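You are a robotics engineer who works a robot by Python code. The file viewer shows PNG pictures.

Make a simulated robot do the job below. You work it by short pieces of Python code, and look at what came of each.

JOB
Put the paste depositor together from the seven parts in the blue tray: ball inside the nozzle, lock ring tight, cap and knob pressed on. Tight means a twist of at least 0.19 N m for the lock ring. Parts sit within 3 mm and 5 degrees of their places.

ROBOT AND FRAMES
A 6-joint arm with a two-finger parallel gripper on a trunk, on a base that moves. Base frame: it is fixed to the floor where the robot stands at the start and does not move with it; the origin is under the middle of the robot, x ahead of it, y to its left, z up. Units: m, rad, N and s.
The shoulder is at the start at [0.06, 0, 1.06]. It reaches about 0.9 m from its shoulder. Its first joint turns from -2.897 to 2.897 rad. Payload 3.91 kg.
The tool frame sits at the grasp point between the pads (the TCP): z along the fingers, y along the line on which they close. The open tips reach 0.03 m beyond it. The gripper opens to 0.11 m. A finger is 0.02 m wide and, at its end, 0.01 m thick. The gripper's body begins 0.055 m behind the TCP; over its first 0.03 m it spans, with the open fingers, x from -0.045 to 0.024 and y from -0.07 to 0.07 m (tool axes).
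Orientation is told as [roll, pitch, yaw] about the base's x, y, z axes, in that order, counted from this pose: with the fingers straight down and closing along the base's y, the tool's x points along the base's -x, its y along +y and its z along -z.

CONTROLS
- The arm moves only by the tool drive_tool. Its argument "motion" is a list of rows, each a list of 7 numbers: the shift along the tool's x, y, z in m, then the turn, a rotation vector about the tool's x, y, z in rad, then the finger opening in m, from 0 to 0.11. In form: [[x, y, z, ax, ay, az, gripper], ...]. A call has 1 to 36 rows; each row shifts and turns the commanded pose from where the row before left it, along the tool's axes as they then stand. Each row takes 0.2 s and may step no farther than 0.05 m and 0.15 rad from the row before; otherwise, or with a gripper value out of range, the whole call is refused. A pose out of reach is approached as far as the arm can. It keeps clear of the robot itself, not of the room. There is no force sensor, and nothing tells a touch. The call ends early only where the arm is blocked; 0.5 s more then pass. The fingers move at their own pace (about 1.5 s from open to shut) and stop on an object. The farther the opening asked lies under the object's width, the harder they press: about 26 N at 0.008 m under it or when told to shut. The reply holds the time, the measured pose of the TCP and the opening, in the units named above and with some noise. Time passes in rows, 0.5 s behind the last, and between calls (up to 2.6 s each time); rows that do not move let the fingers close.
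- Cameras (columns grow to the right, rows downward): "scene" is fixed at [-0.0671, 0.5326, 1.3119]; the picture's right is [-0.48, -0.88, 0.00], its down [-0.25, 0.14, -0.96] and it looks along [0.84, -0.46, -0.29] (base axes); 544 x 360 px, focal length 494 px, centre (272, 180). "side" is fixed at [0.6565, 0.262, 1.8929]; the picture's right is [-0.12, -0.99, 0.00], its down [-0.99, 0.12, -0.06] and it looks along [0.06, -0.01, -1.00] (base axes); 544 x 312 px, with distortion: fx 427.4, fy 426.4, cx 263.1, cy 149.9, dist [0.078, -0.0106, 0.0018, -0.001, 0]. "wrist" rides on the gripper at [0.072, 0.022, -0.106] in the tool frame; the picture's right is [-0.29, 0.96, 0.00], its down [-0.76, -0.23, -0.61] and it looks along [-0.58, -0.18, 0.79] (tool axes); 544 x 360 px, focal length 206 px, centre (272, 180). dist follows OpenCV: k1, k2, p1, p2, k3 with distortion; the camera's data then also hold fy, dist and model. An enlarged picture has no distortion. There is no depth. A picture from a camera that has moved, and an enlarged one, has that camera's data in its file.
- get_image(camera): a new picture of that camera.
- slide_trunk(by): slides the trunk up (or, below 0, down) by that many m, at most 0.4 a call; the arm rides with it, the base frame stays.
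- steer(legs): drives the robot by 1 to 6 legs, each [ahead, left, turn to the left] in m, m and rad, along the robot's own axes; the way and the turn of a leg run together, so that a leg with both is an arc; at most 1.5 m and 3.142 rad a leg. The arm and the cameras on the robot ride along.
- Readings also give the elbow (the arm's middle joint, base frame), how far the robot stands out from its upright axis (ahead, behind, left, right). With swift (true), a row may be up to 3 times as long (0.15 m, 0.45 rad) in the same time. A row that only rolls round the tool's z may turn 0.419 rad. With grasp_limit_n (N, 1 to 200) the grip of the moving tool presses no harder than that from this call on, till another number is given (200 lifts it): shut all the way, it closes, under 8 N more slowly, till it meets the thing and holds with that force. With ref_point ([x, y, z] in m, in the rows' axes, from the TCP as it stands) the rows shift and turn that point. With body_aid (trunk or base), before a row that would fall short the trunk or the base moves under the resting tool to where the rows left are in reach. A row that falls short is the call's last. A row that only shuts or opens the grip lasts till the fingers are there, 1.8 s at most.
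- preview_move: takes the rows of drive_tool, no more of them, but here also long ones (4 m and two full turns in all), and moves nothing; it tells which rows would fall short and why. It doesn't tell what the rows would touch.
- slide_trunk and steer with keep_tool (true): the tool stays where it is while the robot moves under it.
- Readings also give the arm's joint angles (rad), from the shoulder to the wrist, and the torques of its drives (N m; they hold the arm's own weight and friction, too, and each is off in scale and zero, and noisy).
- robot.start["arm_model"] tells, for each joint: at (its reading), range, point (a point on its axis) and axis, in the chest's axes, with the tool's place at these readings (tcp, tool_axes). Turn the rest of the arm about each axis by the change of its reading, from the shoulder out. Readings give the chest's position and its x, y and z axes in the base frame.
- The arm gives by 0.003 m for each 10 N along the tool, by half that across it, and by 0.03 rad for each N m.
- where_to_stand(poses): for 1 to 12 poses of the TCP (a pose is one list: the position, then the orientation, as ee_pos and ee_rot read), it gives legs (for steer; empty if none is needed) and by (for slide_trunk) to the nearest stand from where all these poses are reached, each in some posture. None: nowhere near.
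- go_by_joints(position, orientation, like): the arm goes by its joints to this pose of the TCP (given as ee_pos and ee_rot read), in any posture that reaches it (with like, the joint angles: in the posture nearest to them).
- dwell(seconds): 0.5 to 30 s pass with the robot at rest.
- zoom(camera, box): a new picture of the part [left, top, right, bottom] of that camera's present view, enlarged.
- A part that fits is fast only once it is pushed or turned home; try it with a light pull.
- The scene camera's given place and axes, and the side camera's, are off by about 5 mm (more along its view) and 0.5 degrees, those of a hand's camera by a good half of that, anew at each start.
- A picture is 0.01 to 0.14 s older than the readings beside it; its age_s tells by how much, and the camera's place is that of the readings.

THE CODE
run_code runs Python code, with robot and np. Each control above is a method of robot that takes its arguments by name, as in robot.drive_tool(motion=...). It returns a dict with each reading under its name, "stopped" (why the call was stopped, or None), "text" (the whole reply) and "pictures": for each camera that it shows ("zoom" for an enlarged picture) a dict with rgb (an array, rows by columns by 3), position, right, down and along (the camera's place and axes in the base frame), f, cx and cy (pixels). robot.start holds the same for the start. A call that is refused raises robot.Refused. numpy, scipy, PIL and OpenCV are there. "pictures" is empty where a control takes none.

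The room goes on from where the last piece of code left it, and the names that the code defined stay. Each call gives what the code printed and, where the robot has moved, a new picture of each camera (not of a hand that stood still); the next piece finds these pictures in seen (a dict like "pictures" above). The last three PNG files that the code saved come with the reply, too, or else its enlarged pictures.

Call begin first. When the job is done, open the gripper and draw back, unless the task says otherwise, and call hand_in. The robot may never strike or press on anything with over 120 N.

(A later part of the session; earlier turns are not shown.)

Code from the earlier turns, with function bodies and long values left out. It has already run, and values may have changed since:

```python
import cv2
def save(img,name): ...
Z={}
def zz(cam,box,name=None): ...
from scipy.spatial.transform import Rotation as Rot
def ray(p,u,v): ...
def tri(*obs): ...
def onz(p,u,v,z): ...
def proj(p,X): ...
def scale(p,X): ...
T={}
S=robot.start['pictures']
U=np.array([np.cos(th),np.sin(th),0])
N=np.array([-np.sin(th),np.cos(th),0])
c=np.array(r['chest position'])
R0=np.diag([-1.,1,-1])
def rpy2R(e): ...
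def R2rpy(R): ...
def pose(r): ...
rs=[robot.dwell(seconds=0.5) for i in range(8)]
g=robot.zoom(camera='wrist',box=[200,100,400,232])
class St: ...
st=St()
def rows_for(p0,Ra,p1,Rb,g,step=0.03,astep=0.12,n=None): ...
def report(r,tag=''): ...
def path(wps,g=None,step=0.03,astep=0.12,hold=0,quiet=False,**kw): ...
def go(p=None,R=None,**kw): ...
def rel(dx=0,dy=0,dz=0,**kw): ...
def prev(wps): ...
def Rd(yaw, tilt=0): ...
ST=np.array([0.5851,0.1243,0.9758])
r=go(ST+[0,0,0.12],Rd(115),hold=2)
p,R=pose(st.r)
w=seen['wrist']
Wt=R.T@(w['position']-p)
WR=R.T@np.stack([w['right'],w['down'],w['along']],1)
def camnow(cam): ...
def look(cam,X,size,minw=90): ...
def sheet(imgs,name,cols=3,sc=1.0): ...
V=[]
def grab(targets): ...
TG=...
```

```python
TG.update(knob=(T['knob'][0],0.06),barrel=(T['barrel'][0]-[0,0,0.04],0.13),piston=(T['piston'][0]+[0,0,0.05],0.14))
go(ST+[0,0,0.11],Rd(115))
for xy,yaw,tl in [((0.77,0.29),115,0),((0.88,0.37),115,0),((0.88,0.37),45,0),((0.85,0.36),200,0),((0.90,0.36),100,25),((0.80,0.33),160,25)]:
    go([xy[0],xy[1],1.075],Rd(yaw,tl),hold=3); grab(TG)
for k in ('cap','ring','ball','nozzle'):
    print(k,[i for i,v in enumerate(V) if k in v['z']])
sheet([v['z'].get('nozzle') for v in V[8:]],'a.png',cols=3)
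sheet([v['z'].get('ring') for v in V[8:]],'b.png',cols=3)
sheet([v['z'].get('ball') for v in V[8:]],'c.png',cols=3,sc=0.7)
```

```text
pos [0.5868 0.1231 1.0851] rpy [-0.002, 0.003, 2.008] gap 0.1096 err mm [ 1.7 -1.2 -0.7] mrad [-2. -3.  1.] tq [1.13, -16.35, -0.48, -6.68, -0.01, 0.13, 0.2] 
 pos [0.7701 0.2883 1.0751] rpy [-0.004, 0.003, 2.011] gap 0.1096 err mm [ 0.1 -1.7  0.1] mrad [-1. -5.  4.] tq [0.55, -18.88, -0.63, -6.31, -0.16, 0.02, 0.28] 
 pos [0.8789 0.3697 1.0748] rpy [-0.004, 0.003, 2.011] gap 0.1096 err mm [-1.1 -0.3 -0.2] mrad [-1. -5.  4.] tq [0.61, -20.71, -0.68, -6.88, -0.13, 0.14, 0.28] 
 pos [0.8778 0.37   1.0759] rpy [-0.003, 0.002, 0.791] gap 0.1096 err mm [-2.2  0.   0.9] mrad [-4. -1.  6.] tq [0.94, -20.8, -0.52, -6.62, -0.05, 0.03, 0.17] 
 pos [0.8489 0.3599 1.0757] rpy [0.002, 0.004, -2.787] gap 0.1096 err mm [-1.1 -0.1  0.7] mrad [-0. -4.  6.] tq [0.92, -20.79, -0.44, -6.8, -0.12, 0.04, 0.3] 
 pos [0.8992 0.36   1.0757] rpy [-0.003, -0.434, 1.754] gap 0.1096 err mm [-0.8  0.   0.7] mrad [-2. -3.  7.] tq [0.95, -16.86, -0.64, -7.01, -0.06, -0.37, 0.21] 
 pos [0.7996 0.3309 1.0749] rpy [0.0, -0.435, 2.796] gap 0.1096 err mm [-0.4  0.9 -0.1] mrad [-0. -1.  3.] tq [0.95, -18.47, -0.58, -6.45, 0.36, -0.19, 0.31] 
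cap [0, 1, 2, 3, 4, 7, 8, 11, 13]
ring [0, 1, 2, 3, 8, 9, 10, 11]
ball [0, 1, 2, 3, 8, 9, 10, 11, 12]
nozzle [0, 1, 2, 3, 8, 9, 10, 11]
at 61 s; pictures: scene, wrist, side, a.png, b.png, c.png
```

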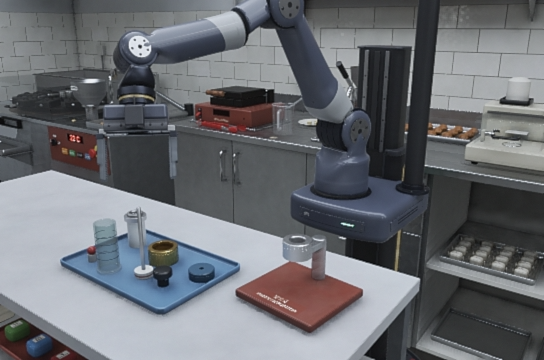

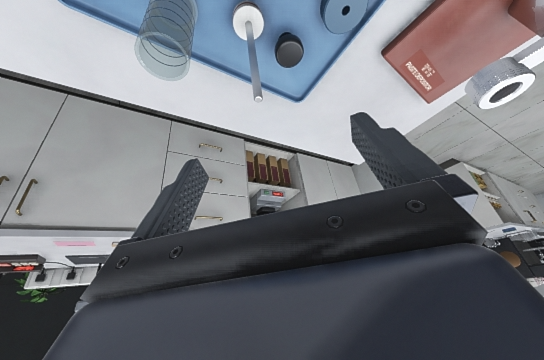

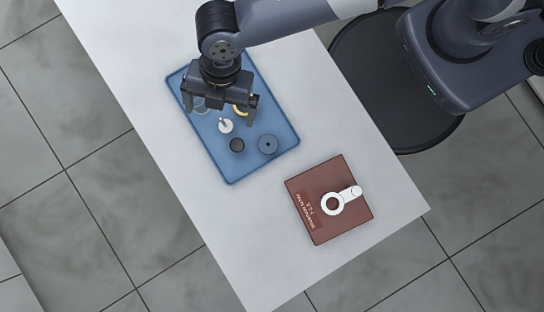

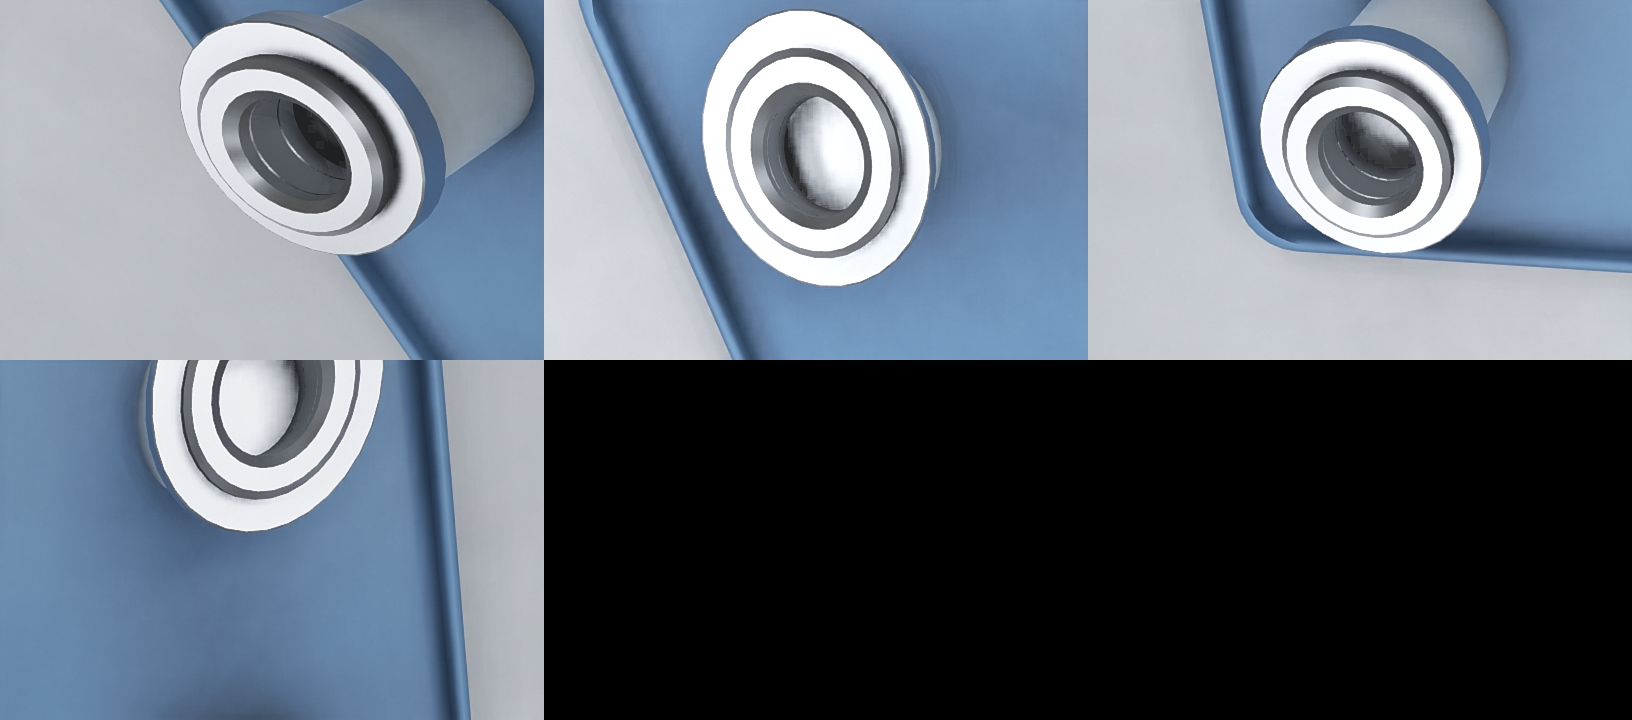

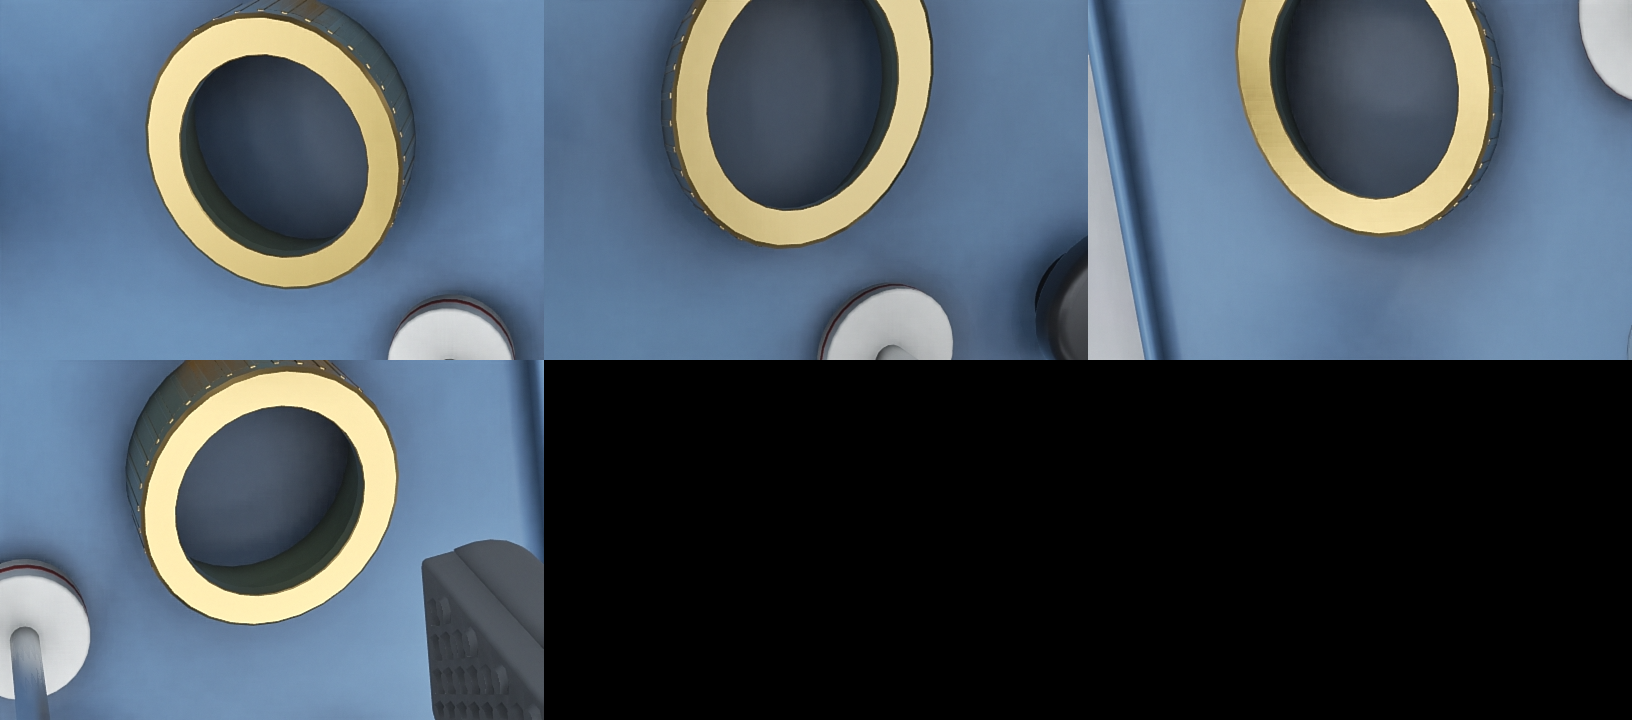

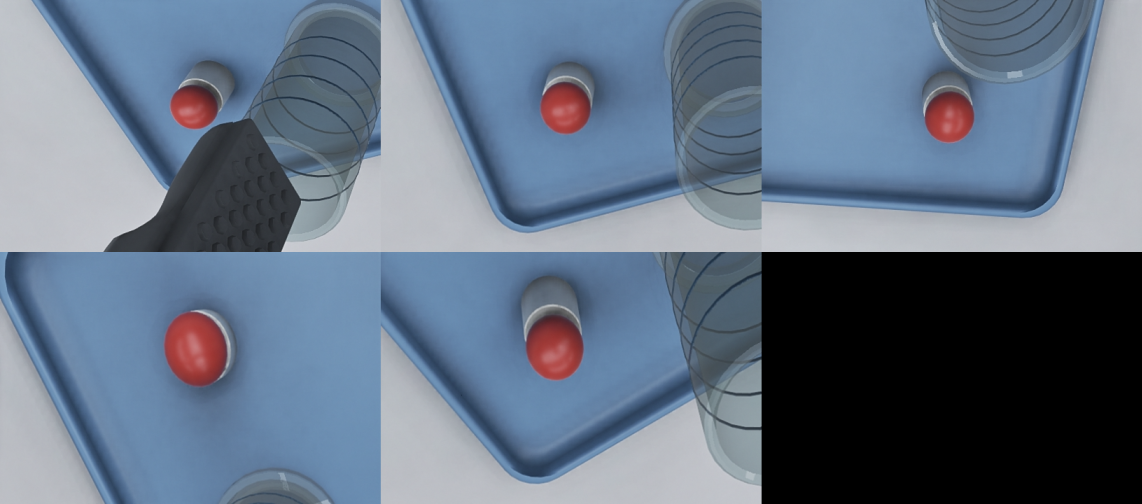

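```python
from scipy import ndimage as ndi
from scipy.optimize import least_squares
CAL={c:np.zeros(6) for c in ('wrist','scene','side')}
def corr(p,cam=None,cal=None,dp=None):
    cam=cam or p['cam']; c=CAL[cam] if cal is None else cal
    M=np.stack([p['right'],p['down'],p['along']],1); u,s,vt=np.linalg.svd(M); M=u@vt
    o=np.array(p['position'])+M@c[:3]; M=M@Rot.from_rotvec(c[3:6]).as_matrix()
    if dp is not None:
        t=p['tcp'][0]; Q=Rot.from_rotvec(dp[3:]).as_matrix(); o=t+dp[:3]+Q@(o-t); M=Q@M
    q=dict(p); q.update(position=o,right=M[:,0],down=M[:,1],along=M[:,2]); return q
def rays(p,uv):
    d=np.array(p['along'])+((uv[:,:1]-p['cx'])/p['f'])*np.array(p['right'])+((uv[:,1:]-p['cy'])/p['f'])*np.array(p['down'])
    return d/np.linalg.norm(d,axis=1,keepdims=True)
def samp(img,uv):  # uv in continuous px coordinates (pixel centre = +0.5)
    return ndi.map_coordinates(img,[uv[...,1]-0.5,uv[...,0]-0.5],order=1,mode='constant',cval=np.nan)
def gray(p): return ndi.gaussian_filter(p['rgb'].astype(float).mean(2),0.7)
def edges(p,C,r,pol,srch=0.004,dr=0.001,img=None,ang=None,win=0.0005,n=90):
    img=gray(p) if img is None else img
    a=np.linspace(0,2*np.pi,n,endpoint=False) if ang is None else np.radians(ang)
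    e=np.stack([np.cos(a),np.sin(a),0*a],1); C=np.array(C,float); h=max(0.00025,0.8*scale(p,C))
    def sc(Cs,rr):
        P=Cs[:,None,:]+e[None]*rr
        g=samp(img,proj(p,(P+e*h).reshape(-1,3)))-samp(img,proj(p,(P-e*h).reshape(-1,3)))
        g=np.nan_to_num(g.reshape(len(Cs),-1)); g=np.abs(g) if pol==0 else g*pol
        return np.clip(g,-25,25).mean(1)
    xs=np.arange(-srch,srch+1e-9,0.00025); G=np.array([[x,y,0] for x in xs for y in xs])+C
    best=(-1e9,)
    for rr in np.arange(r-dr,r+dr+1e-9,0.00025):
        s=sc(G,rr); i=s.argmax()
        if s[i]>best[0]: best=(s[i],G[i],rr)
    s,Cb,rb=best
    ts=np.linspace(-win,win,21); pts=[]
    for ei in e:
        P=Cb+ei*(rb+ts[:,None]); g=samp(img,proj(p,P+ei*h))-samp(img,proj(p,P-ei*h)); g=np.abs(g) if pol==0 else g*pol
        if np.isnan(g).any(): continue
        i=g.argmax()
        if g[i]<8 or i in(0,20): continue
        pts.append(proj(p,P[i])[0])
    return np.array(pts).reshape(-1,2),Cb,rb,s
def draw(p,pts=None,circs=(),col=(0,255,0)):
    o=np.ascontiguousarray(p['rgb']).copy()
    if pts is not None:
        for u,v in pts: cv2.circle(o,(int(u),int(v)),1,col,-1)
    a=np.linspace(0,2*np.pi,60,endpoint=False)
    for C,r in circs:
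        uv=proj(p,np.array(C)+r*np.stack([np.cos(a),np.sin(a),0*a],1))
        for u,v in uv:
            if 0<=u<o.shape[1] and 0<=v<o.shape[0]: o[int(v),int(u)]=(255,0,255); cv2.circle(o,(int(u),int(v)),0,(255,0,255),-1)
    return o
for k in Z: Z[k]=dict(Z[k]); Z[k]['cam']='scene' if k[0]=='s' else 'side'
FE=dict(stand=(ST,0.015,1),ring=(T['ring'][0],0.021,1),nozzle=(T['nozzle'][0],0.0113,1),cap=(T['cap'][0],0.0046,1))
OBS=[];ims={k:[] for k in FE}
for i,v in enumerate(V):
    for k,(C,r,pol) in FE.items():
        if k in v['z']:
            p=v['z'][k]; pts,Cb,rb,s=edges(p,C,r,pol,srch=0.005)
            print(i,k,np.round((Cb-C)*1000,2)[:2],round(rb*1000,2),round(s,1),len(pts))
            OBS.append(dict(v=i,k=k,p=p,pts=pts,s=s)); ims[k].append(draw(p,pts))
sheet(ims['stand'],'a.png',cols=4,sc=0.6); sheet(ims['nozzle']+ims['ring'],'b.png',cols=4,sc=0.6); sheet(ims['cap'],'c.png',cols=4,sc=0.6)
```

```text
0 stand [ 0. -5.] 14.25 13.5 54
0 ring [-4.25 -4.5 ] 22.0 3.7 19
0 nozzle [-2.75 -1.5 ] 10.3 3.2 15
0 cap [-4.25 -5.  ] 3.6 3.7 10
1 stand [-0.5 -5. ] 14.0 9.6 44
1 ring [-5. -5.] 21.5 5.4 21
1 nozzle [4.  3.5] 10.3 2.5 7
1 cap [-4.5 -5. ] 3.6 3.0 8
2 stand [-3.75 -5.  ] 14.25 24.2 88
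2 ring [2.75 4.5 ] 21.5 0.3 0
2 nozzle [5. 5.] 10.3 0.0 0
2 cap [-5. -5.] 3.6 3.5 9
3 stand [-4.5  -0.25] 14.25 25.0 90
3 ring [ 4.   -0.25] 20.25 -0.1 0
3 nozzle [ 1.5 -0.5] 12.05 0.1 0
3 cap [-5.   -2.75] 3.6 11.2 24
4 stand [ 4.75 -2.75] 14.25 22.4 88
4 cap [ 0.75 -5.  ] 4.1 13.1 30
5 stand [5. 0.] 14.25 17.0 61
6 stand [3.25 3.75] 14.25 25.0 90
7 stand [ 4.25 -1.25] 16.0 4.4 25
7 cap [ 0.25 -5.  ] 5.6 0.5 2
8 ring [ 1.25 -2.  ] 21.0 25.0 90
8 nozzle [-1.5 -2.5] 11.55 24.9 90
8 cap [ 3.75 -0.5 ] 4.6 25.0 90
9 ring [ 3.5  -1.25] 21.0 19.4 69
9 nozzle [ 0.75 -1.75] 11.55 25.0 90
10 ring [0.5  1.75] 21.0 18.6 65
10 nozzle [-2.    0.75] 11.8 25.0 90
11 stand [-5.  -1.5] 14.0 0.1 0
11 ring [5.   2.25] 20.0 4.6 19
11 nozzle [3.5 1.5] 11.55 15.8 57
11 cap [5.   3.75] 3.6 2.4 6
13 stand [-1.    1.75] 15.5 0.1 1
13 cap [-5.  5.] 5.6 0.6 13
at 61 s; pictures: a.png, b.png, c.png
```

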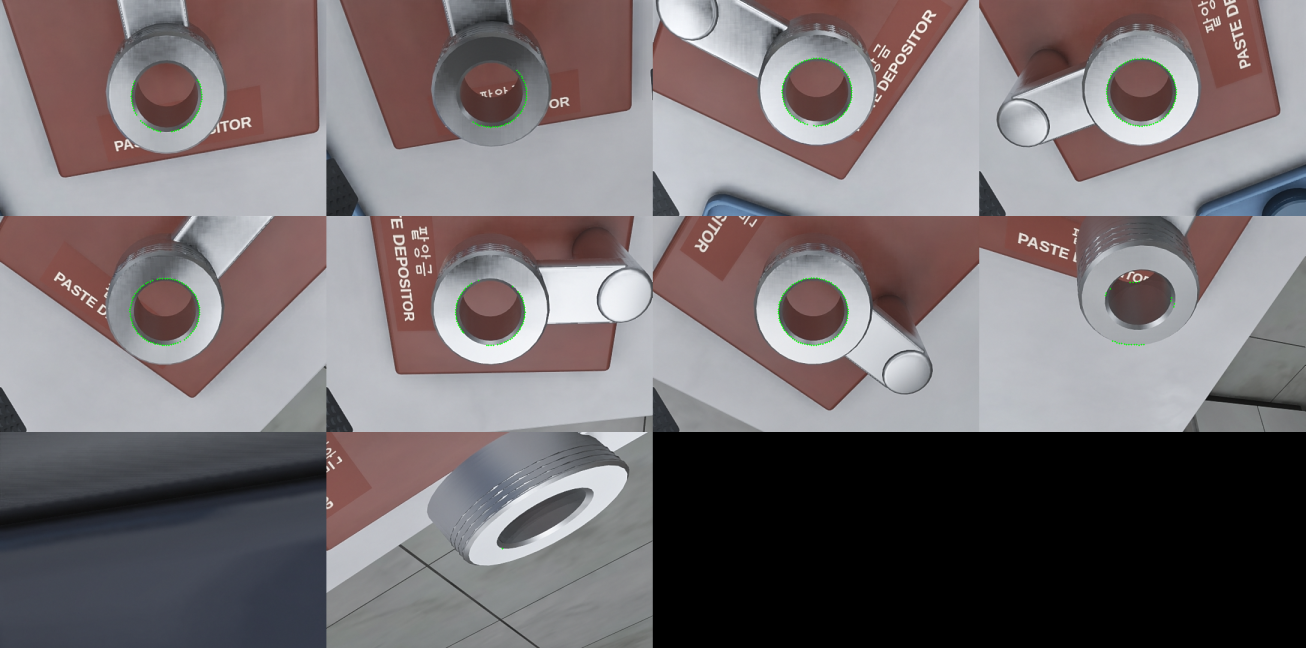

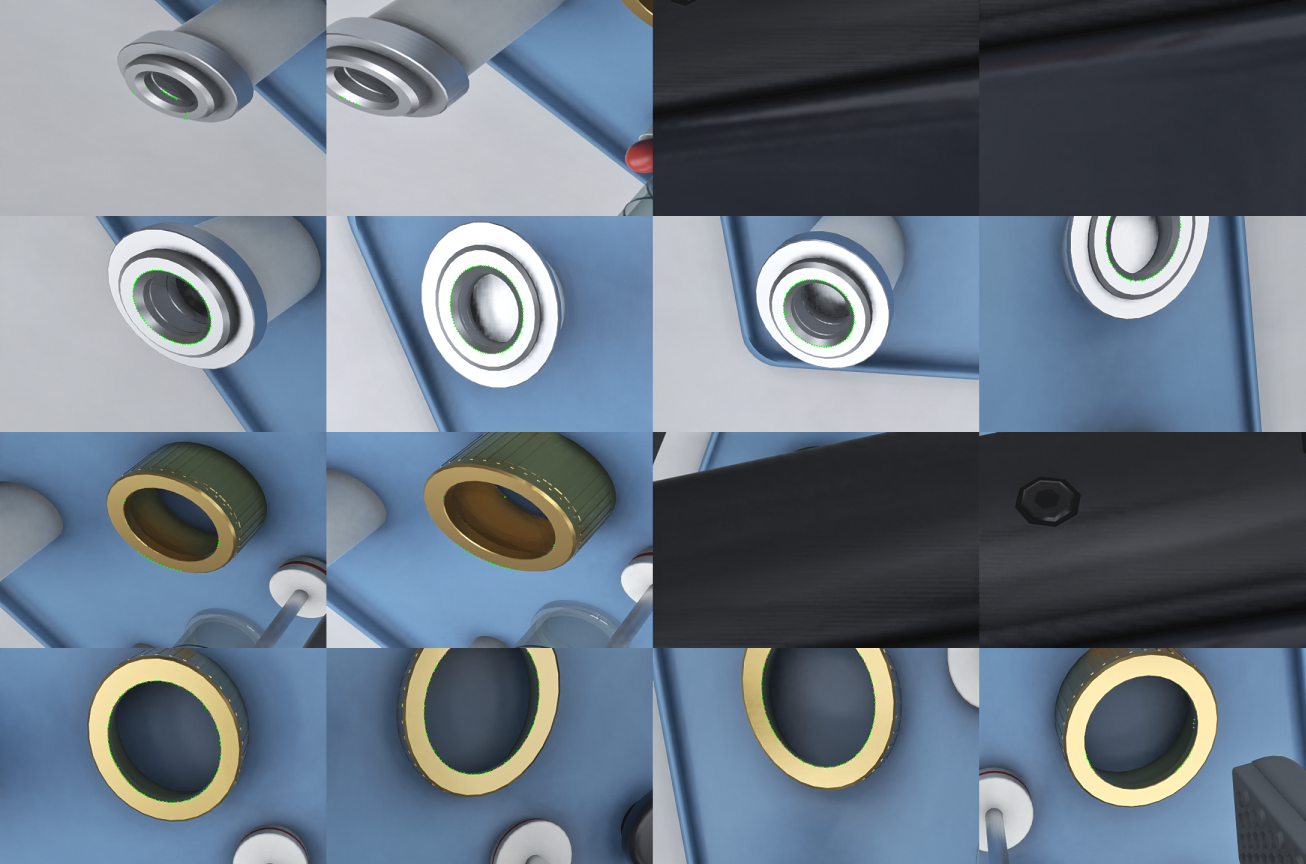

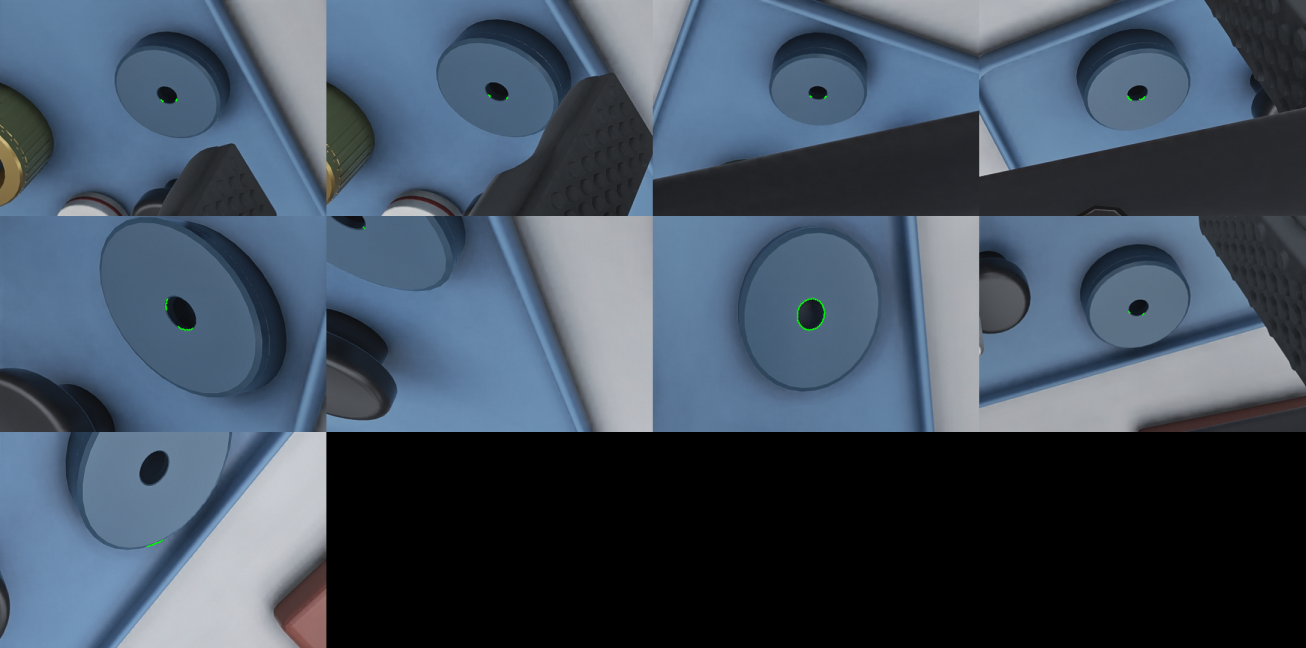

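```python
def ballpts(p,X):
    im=p['rgb'].astype(float); m=ndi.gaussian_filter((im[...,0]-im[...,2])/(im.sum(2)+20),0.7)>0.10
    lab,n=ndi.label(m); uv=proj(p,X)[0]
    if n==0: return None
    cs=np.array(ndi.center_of_mass(m,lab,range(1,n+1)))[:,::-1]; ar=ndi.sum(m,lab,range(1,n+1))
    ex=np.pi*(0.008/scale(p,X))**2
    d=np.linalg.norm(cs-uv,axis=1)+1e4*((ar<0.7*ex)|(ar>2.5*ex)); i=d.argmin()
    if d[i]>0.015/scale(p,X): return None
    mm=ndi.binary_fill_holes(lab==i+1).astype(np.uint8)
    c=max(cv2.findContours(mm,cv2.RETR_EXTERNAL,cv2.CHAIN_APPROX_NONE)[0],key=len)[:,0,:].astype(float)+0.5
    c=c[(c[:,0]>2)&(c[:,1]>2)&(c[:,0]<mm.shape[1]-2)&(c[:,1]<mm.shape[0]-2)]
    return c[::max(1,len(c)//50)]
P={k:np.r_[C,r] for k,(C,r,pol) in FE.items()}; P['ball']=np.r_[T['ball'][0],0.0085]; P['stand'][3]=0.01425
def resid(q,pts,x,k):
    d=rays(q,pts); o=q['position']
    if k=='ball':
        v=x[:3]-o; return np.linalg.norm(np.cross(d,v),axis=1)-x[3]
    X=o+d*((x[2]-o[2])/d[:,2:]); rr=X[:,:2]-x[:2]; L=np.linalg.norm(rr,axis=1)
    e=rr/L[:,None]; tang=np.stack([-e[:,1],e[:,0],0*L],1); nrm=np.cross(tang,d); nrm/=np.linalg.norm(nrm,axis=1,keepdims=True)
    return (L-x[3])*np.abs((nrm[:,:2]*e).sum(1))
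DP={}
def bundle(obs,cams=('wrist','scene','side')):
    ks=sorted({o['k'] for o in obs}); vs=sorted({o['v'] for o in obs if o['v'] is not None})
    x0=np.concatenate([CAL[c] for c in cams]+[P[k] for k in ks]+[np.zeros(6*len(vs))])
    def un(x):
        c={cm:x[6*i:6*i+6] for i,cm in enumerate(cams)}; j=6*len(cams)
        pp={k:x[j+4*i:j+4*i+4] for i,k in enumerate(ks)}; j+=4*len(ks)
        return c,pp,{v:x[j+6*i:j+6*i+6] for i,v in enumerate(vs)}
    def f(x):
        c,pp,dp=un(x); out=[]
        for o in obs:
            q=corr(o['p'],cal=c[o['p']['cam']],dp=dp.get(o['v']))
            r=resid(q,o['pts'],pp[o['k']],o['k'])/0.00015
            out.append(np.sign(r)*np.sqrt(2*np.log1p(r*r/2))*np.sqrt(6/len(r)))
        for cm in cams: out.append(c[cm]/(np.array([.005]*3+[.009]*3)*(0.6 if cm=='wrist' else 1.3)))
        for v in vs: out.append(dp[v]/np.array([.0005]*3+[.001]*3))
        return np.concatenate(out)
    s=least_squares(f,x0,x_scale=0.001,max_nfev=80); c,pp,dp=un(s.x); CAL.update(c); P.update(pp); DP.update(dp)
    cov=np.linalg.inv(s.jac.T@s.jac); sd=un(np.sqrt(np.diag(cov)))
    for cm in cams: print(cm,np.round(c[cm]*1000,2),'sd',np.round(sd[0][cm]*1000,2))
    for k in ks: print(k,np.round(pp[k]*1000,2),'sd',np.round(sd[1][k]*1000,2))
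    print('rms',[(o['v'],o['k'],round(float(np.median(np.abs(resid(corr(o['p'],dp=dp.get(o['v'])),o['pts'],pp[o['k']],o['k']))))*1000,2)) for o in obs])
    print('dp rms',np.round(np.sqrt(np.mean(np.array(list(dp.values()))**2,0))*1000,2))
BO=[]
for i,v in enumerate(V):
    if 'ball' in v['z'] and i>=8:
        pts=ballpts(v['z']['ball'],T['ball'][0])
        if pts is not None: BO.append(dict(v=i,k='ball',p=v['z']['ball'],pts=pts))
good=[o for o in OBS if o['s']>15]+BO
bundle(good,cams=('wrist',))
```

```text
wrist [ 0.3   0.35  3.7   1.56 -4.06  1.44] sd [0.49 1.21 1.24 2.72 2.51 2.75]
ball [903.76 413.06 882.27   8.35] sd [0.38 0.52 1.75 0.05]
cap [ 780.99  218.69 1178.43    0.  ] sd [ 22.75  13.69 154.93   2.43]
nozzle [937.23 314.53 934.    11.95] sd [0.51 0.44 1.63 0.07]
ring [835.89 287.8  891.73  21.43] sd [0.39 0.45 1.72 0.1 ]
stand [585.42 123.63 965.38  14.92] sd [0.24 0.24 2.05 0.12]
rms [(2, 'stand', 0.04), (3, 'stand', 0.04), (4, 'stand', 0.04), (5, 'stand', 0.04), (6, 'stand', 0.03), (8, 'ring', 0.05), (8, 'nozzle', 0.02), (8, 'cap', 0.0), (9, 'ring', 0.03), (9, 'nozzle', 0.03), (10, 'ring', 0.04), (10, 'nozzle', 0.04), (11, 'nozzle', 0.05), (8, 'ball', 0.12), (9, 'ball', 0.06), (10, 'ball', 0.08), (11, 'ball', 0.09), (12, 'ball', 0.04)]
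dp rms [0.19 0.38 0.31 0.23 0.11 0.45]
at 61 s; pictures: none, as the robot has not moved
```

```python
P['cap']=np.array([0.7365,0.2435,0.876,0.0047])
def collect():
    out=[]
    for i,v in enumerate(V):
        for k in FE:
            if k in v['z']:
                p=v['z'][k]; pts,Cb,rb,s=edges(corr(p),P[k][:3],P[k][3],1,srch=0.004,dr=0.00025)
                if s>13 and len(pts)>40: out.append(dict(v=i,k=k,p=p,pts=pts,s=s))
    return out
OB=collect(); bundle(OB+BO,cams=('wrist',))
OB=collect()
FO=[]
for zn,k in [('s3','stand'),('t3','stand'),('s2','ring'),('t2','ring'),('t1','nozzle'),('s2','cap'),('t2','cap')]:
    p=Z[zn]; X=T[k][0]; C=X.copy()
    o,d=ray(p,*proj(p,X)[0]); C=o+d*((P[k][2]-o[2])/d[2]) if zn[0]=='t' else X
    pts,Cb,rb,s=edges(p,C,P[k][3],1 if zn!='s3' else 0,srch=0.007,dr=0.0005,win=0.0008)
    print(zn,k,Cb,rb,s,len(pts)); FO.append(dict(v=None,k=k,p=p,pts=pts,s=s))
for zn in ('s1','t1'):
    FO.append(dict(v=None,k='ball',p=Z[zn],pts=ballpts(Z[zn],T['ball'][0]),s=25))
sheet([draw(o['p'],o['pts']) for o in FO],'a.png',cols=3)
```

```text
wrist [ 0.32  0.62  3.59  3.27 -3.27 -2.  ] sd [0.26 0.64 0.62 1.3  0.91 0.88]
ball [904.41 414.36 878.69   8.45] sd [0.31 0.37 0.95 0.04]
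cap [735.6  244.08 872.11   4.68] sd [0.22 0.21 0.82 0.03]
nozzle [938.49 314.82 931.33  12.08] sd [0.32 0.29 0.92 0.04]
ring [836.17 287.47 887.87  21.7 ] sd [0.24 0.24 0.88 0.05]
stand [585.35 123.66 965.78  14.91] sd [0.2  0.2  0.86 0.04]
rms [(0, 'stand', 0.04), (0, 'cap', 0.04), (1, 'cap', 0.06), (2, 'stand', 0.04), (2, 'cap', 0.05), (3, 'stand', 0.04), (3, 'cap', 0.04), (4, 'stand', 0.03), (4, 'cap', 0.04), (5, 'stand', 0.05), (6, 'stand', 0.05), (7, 'stand', 0.05), (8, 'ring', 0.06), (8, 'nozzle', 0.03), (8, 'cap', 0.06), (9, 'ring', 0.04), (9, 'nozzle', 0.03), (10, 'ring', 0.05), (10, 'nozzle', 0.05), (11, 'ring', 0.08), (11, 'nozzle', 0.03), (11, 'cap', 0.05), (13, 'stand', 0.03), (13, 'cap', 0.06), (8, 'ball', 0.12), (9, 'ball', 0.06), (10, 'ball', 0.07), (11, 'ball', 0.1), (12, 'ball', 0.04)]
dp rms [0.44 0.5  0.36 0.5  0.38 0.65]
s3 stand [0.5851 0.1271 0.9758] 0.014911535259165923 18.38592215917381 80
t3 stand [0.5826 0.1201 0.9658] 0.014661535259165923 25.0 90
s2 ring [0.8333 0.2889 0.9003] 0.021449142437249557 20.150493474311475 90
t2 ring [0.8345 0.2847 0.8879] 0.021199142437249557 25.0 71
t1 nozzle [0.9376 0.3126 0.9313] 0.011833553398426538 25.0 90
s2 cap [0.7335 0.2459 0.8849] 0.004431782144836683 24.059755670178795 90
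t2 cap [0.733  0.2409 0.8721] 0.004431782144836683 25.0 89
at 61 s; pictures: a.png
```

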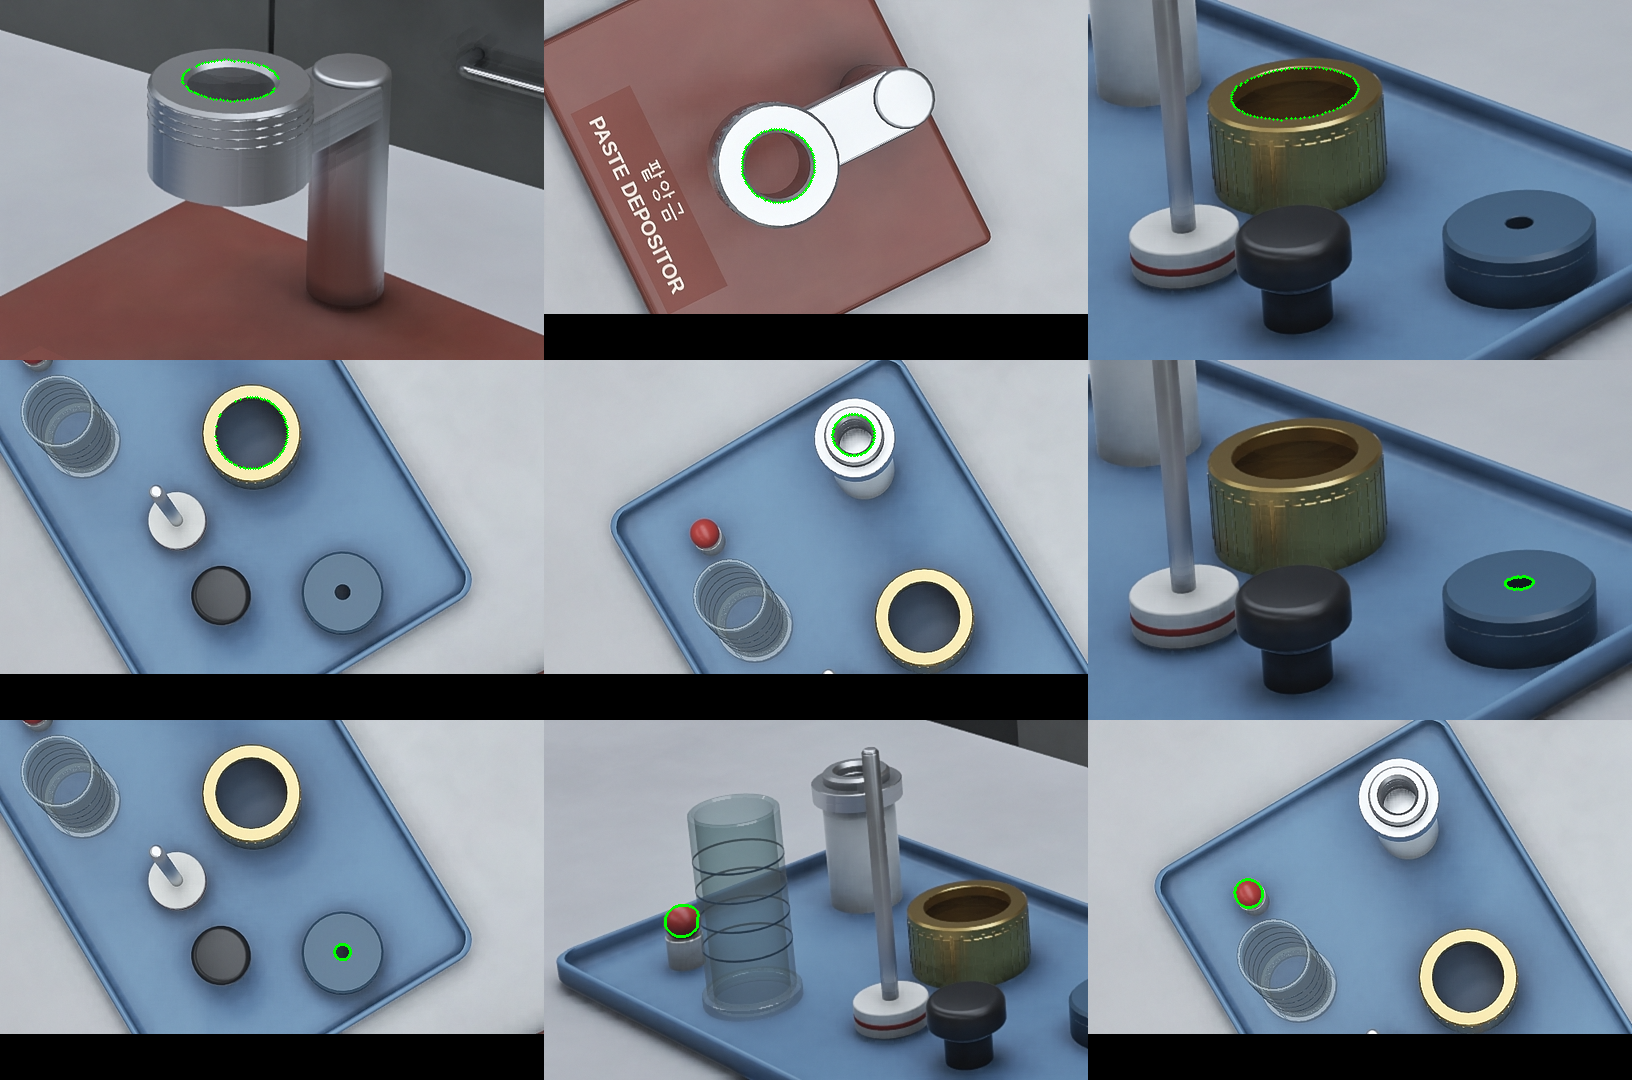

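```python
bundle(OB+BO+FO)
C_={k:corr(p) for k,p in Z.items()}
for k,o in dict(barrel=(('s1',190,90),('t1',186,234)),barrelbot=(('s1',209,274),('t1',212,265)),rod=(('s1',326,31),('t2',155,131)),piston=(('s2',95,229),('t2',177,160)),knob=(('s2',206,229),('t2',221,235)),post=(('s3',352,69),('t3',360,98))).items():
    X,e=tri(*[(C_[a],u,v) for a,u,v in o]); print(k,X,e); P[k]=np.r_[X,0]
```

```text
wrist [ 0.33  0.4   3.55  2.75 -3.28 -2.07] sd [0.24 0.57 0.6  0.89 0.83 0.83]
scene [-2.06  1.36 -7.77 -7.6   4.91 -1.53] sd [2.78 2.49 2.28 2.69 3.08 1.72]
side [ 1.24  3.39  6.76  5.19 -4.15 -0.05] sd [1.94 2.43 1.17 2.46 1.95 0.94]
ball [904.48 414.61 878.2    8.44] sd [0.31 0.33 0.85 0.03]
cap [735.57 243.96 872.17   4.68] sd [0.2  0.19 0.8  0.02]
nozzle [938.66 314.82 931.02  12.11] sd [0.29 0.29 0.82 0.03]
ring [836.15 287.43 887.53  21.69] sd [0.23 0.23 0.8  0.03]
stand [585.37 123.66 965.51  14.92] sd [0.2  0.2  0.82 0.03]
rms [(0, 'stand', 0.04), (0, 'ring', 0.08), (0, 'nozzle', 0.04), (0, 'cap', 0.04), (1, 'ring', 0.1), (1, 'nozzle', 0.03), (1, 'cap', 0.07), (2, 'stand', 0.03), (2, 'cap', 0.05), (3, 'stand', 0.04), (3, 'cap', 0.04), (4, 'stand', 0.03), (4, 'cap', 0.04), (5, 'stand', 0.03), (6, 'stand', 0.03), (7, 'stand', 0.05), (8, 'ring', 0.06), (8, 'nozzle', 0.04), (8, 'cap', 0.06), (9, 'ring', 0.05), (9, 'nozzle', 0.03), (10, 'ring', 0.06), (10, 'nozzle', 0.04), (11, 'ring', 0.05), (11, 'nozzle', 0.03), (11, 'cap', 0.05), (13, 'stand', 0.03), (13, 'cap', 0.08), (8, 'ball', 0.12), (9, 'ball', 0.06), (10, 'ball', 0.07), (11, 'ball', 0.12), (12, 'ball', 0.05), (None, 'stand', 0.07), (None, 'stand', 0.06), (None, 'ring', 0.13), (None, 'ring', 0.04), (None, 'nozzle', 0.07), (None, 'cap', 0.13), (None, 'cap', 0.09), (None, 'ball', 0.4), (None, 'ball', 0.15)]
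dp rms [0.51 0.52 0.34 0.52 0.35 0.72]
barrel [0.8496 0.3928 0.9544] [0.0002, 0.0002]
barrelbot [0.8489 0.3928 0.8573] [0.0005, 0.0005]
rod [0.7915 0.3398 0.994 ] [0.0002, 0.0002]
piston [0.7917 0.3397 0.8682] [0.0004, 0.0004]
knob [0.7412 0.3168 0.8856] [0.0001, 0.0001]
post [0.6057 0.065  0.9488] [0.0006, 0.0006]
at 61 s; pictures: none, as the robot has not moved
```

```python
def rect(p,C,hw,z0,z1,res=0.0002,grid=True,cor=True):
    q=corr(p) if cor else p; C=np.array(C[:3],float); d=C-q['position']; d[2]=0; d/=np.linalg.norm(d); rt=np.array([d[1],-d[0],0])
    xs=np.arange(-hw,hw+1e-9,res); zs=np.arange(z1,z0-1e-9,-res)
    X=np.array([C[0],C[1],0])+xs[None,:,None]*rt+zs[:,None,None]*np.array([0,0,1.])
    uv=proj(q,X.reshape(-1,3)).reshape(len(zs),len(xs),2).astype(np.float32)-0.5
    o=cv2.remap(q['rgb'],uv[...,0],uv[...,1],cv2.INTER_CUBIC)
    if grid:
        for z in range(int(np.ceil(z0*200))*5,int(z1*1000)+1,5):
            y=int(round((z1-z/1000)/res)); cv2.line(o,(0,y),(12 if z%10 else 22,y),(255,255,0),1); o[min(y,len(o)-1),::8]=(255,255,0) if z%10==0 else o[min(y,len(o)-1),::8]
            if z%10==0: cv2.putText(o,str(z),(2,y-3),0,0.35,(255,255,0),1)
        for x in range(-int(hw*200)*5,int(hw*1000)+1,5):
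            c=int(round((x/1000+hw)/res)); cv2.line(o,(c,0),(c,8 if x%10 else 16),(255,255,0),1)
            if x%10==0 and c<o.shape[1]: o[::8,c]=(255,255,0) if x else (255,0,255); cv2.putText(o,str(x),(c+2,26),0,0.35,(255,255,0),1)
    return o
def prof(C,z0,z1,hw=0.035,res=0.0002,cam='scene'):
    p=look(cam,[C[0],C[1],(z0+z1)/2+(0.011 if cam=='scene' else 0)],(z1-z0)*1.05); return rect(p,C,hw,z0,z1,res)
sheet([prof(P['nozzle'],0.84,0.945),prof(P['barrel'],0.84,0.97),prof(P['rod'],0.84,1.0,hw=0.025),prof(P['stand'],0.85,0.98)],'a.png',cols=4)
sheet([prof(P['ring'],0.84,0.905,res=0.00015),prof(P['cap'],0.84,0.89,hw=0.03,res=0.00015),prof(P['knob'],0.845,0.9,hw=0.025,res=0.00015),prof(P['ball'],0.845,0.895,hw=0.02,res=0.00015)],'b.png',cols=4)
```

```text
at 61 s; pictures: a.png, b.png
```

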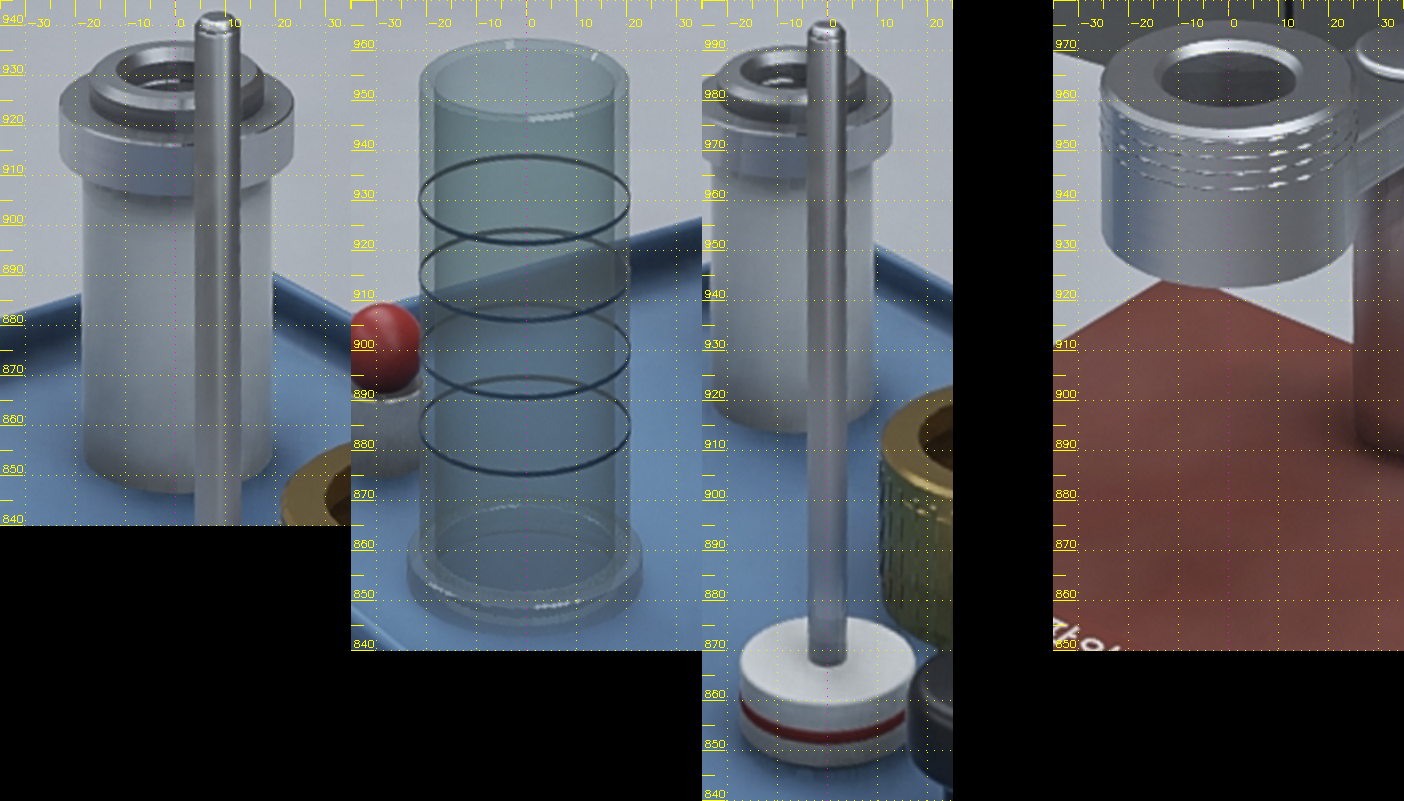

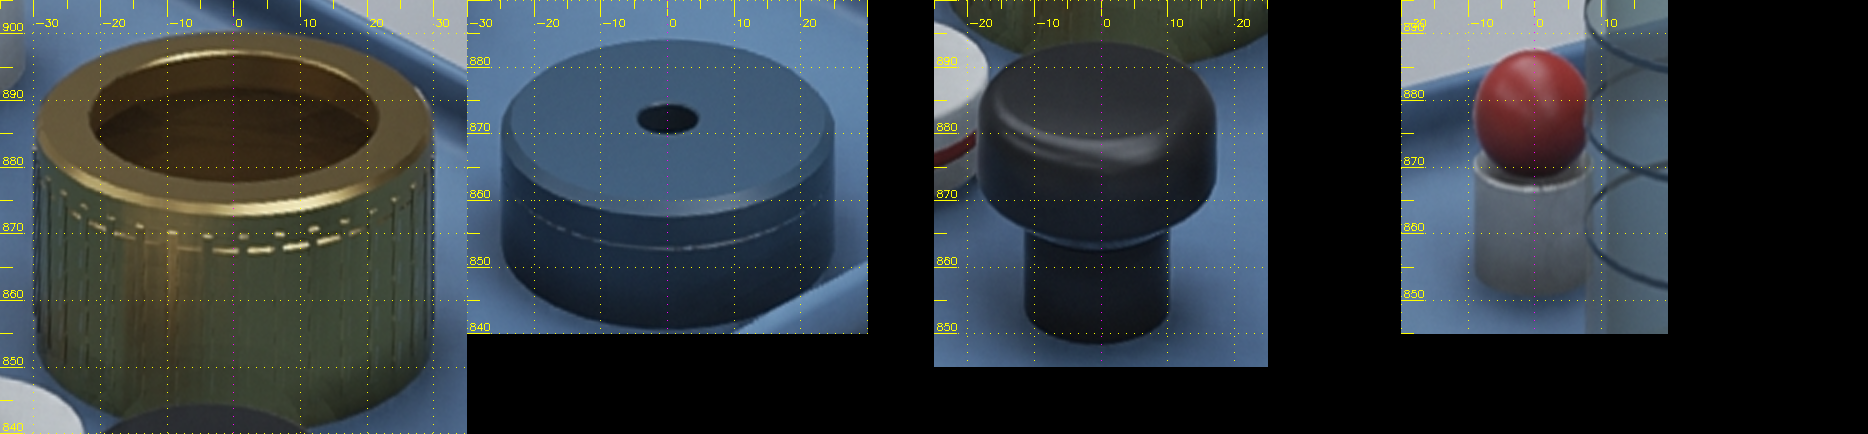

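```python
NZ=P['nozzle'][:3].copy(); SD=P['stand'][:3].copy()
go([0.88,0.32,1.075],Rd(115),quiet=True)
go([NZ[0],NZ[1],1.05],Rd(77),g=0.065,quiet=True)
go([NZ[0],NZ[1],0.975],hold=3)
def camnow(cam):
    if cam!='wrist': return corr(dict(S[cam],cam=cam))
    M=st.R@WR
    return corr(dict(position=st.p+st.R@Wt,right=M[:,0],down=M[:,1],along=M[:,2],f=205.8,cx=272.,cy=180.,cam='wrist'))
def prof(C,z0,z1,hw=0.035,res=0.0002,cam='scene'):
    p=look(cam,[C[0],C[1],(z0+z1)/2],max((z1-z0)*1.05,hw*1.4)); st.lastp=p; return rect(p,C,hw,z0,z1,res)
def fingers(p,gap=None):
    q=corr(p); t,R=p['tcp']; o=np.ascontiguousarray(p['rgb']).copy(); gap=st.r['finger_gap'] if gap is None else gap
    for s in (1,-1):
        pts=np.array([[-.01,s*gap/2,-.02],[-.01,s*gap/2,.03],[.01,s*gap/2,.03],[.01,s*gap/2,-.02]])
        uv=proj(q,t+pts@R.T); cv2.polylines(o,[np.round((uv-0.5)*16).astype(np.int32)],False,(0,255,0),1,cv2.LINE_AA,4)
    return o
a=prof(NZ,0.90,1.02,hw=0.06); ps=st.lastp
w=look('wrist',NZ+[0,0,0.005],0.08)
save(a,'a.png'); sheet([fingers(ps),fingers(w)],'b.png',sc=1.5)
```

```text
pos [0.9374 0.3154 0.9756] rpy [-0.003, 0.002, 1.348] gap 0.0648 err mm [-1.3  0.6  0.6] mrad [-3. -2.  4.] tq [0.89, -19.48, -0.5, -5.8, -0.08, 0.08, 0.21]
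at 66 s; pictures: scene, wrist, side, a.png, b.png
```

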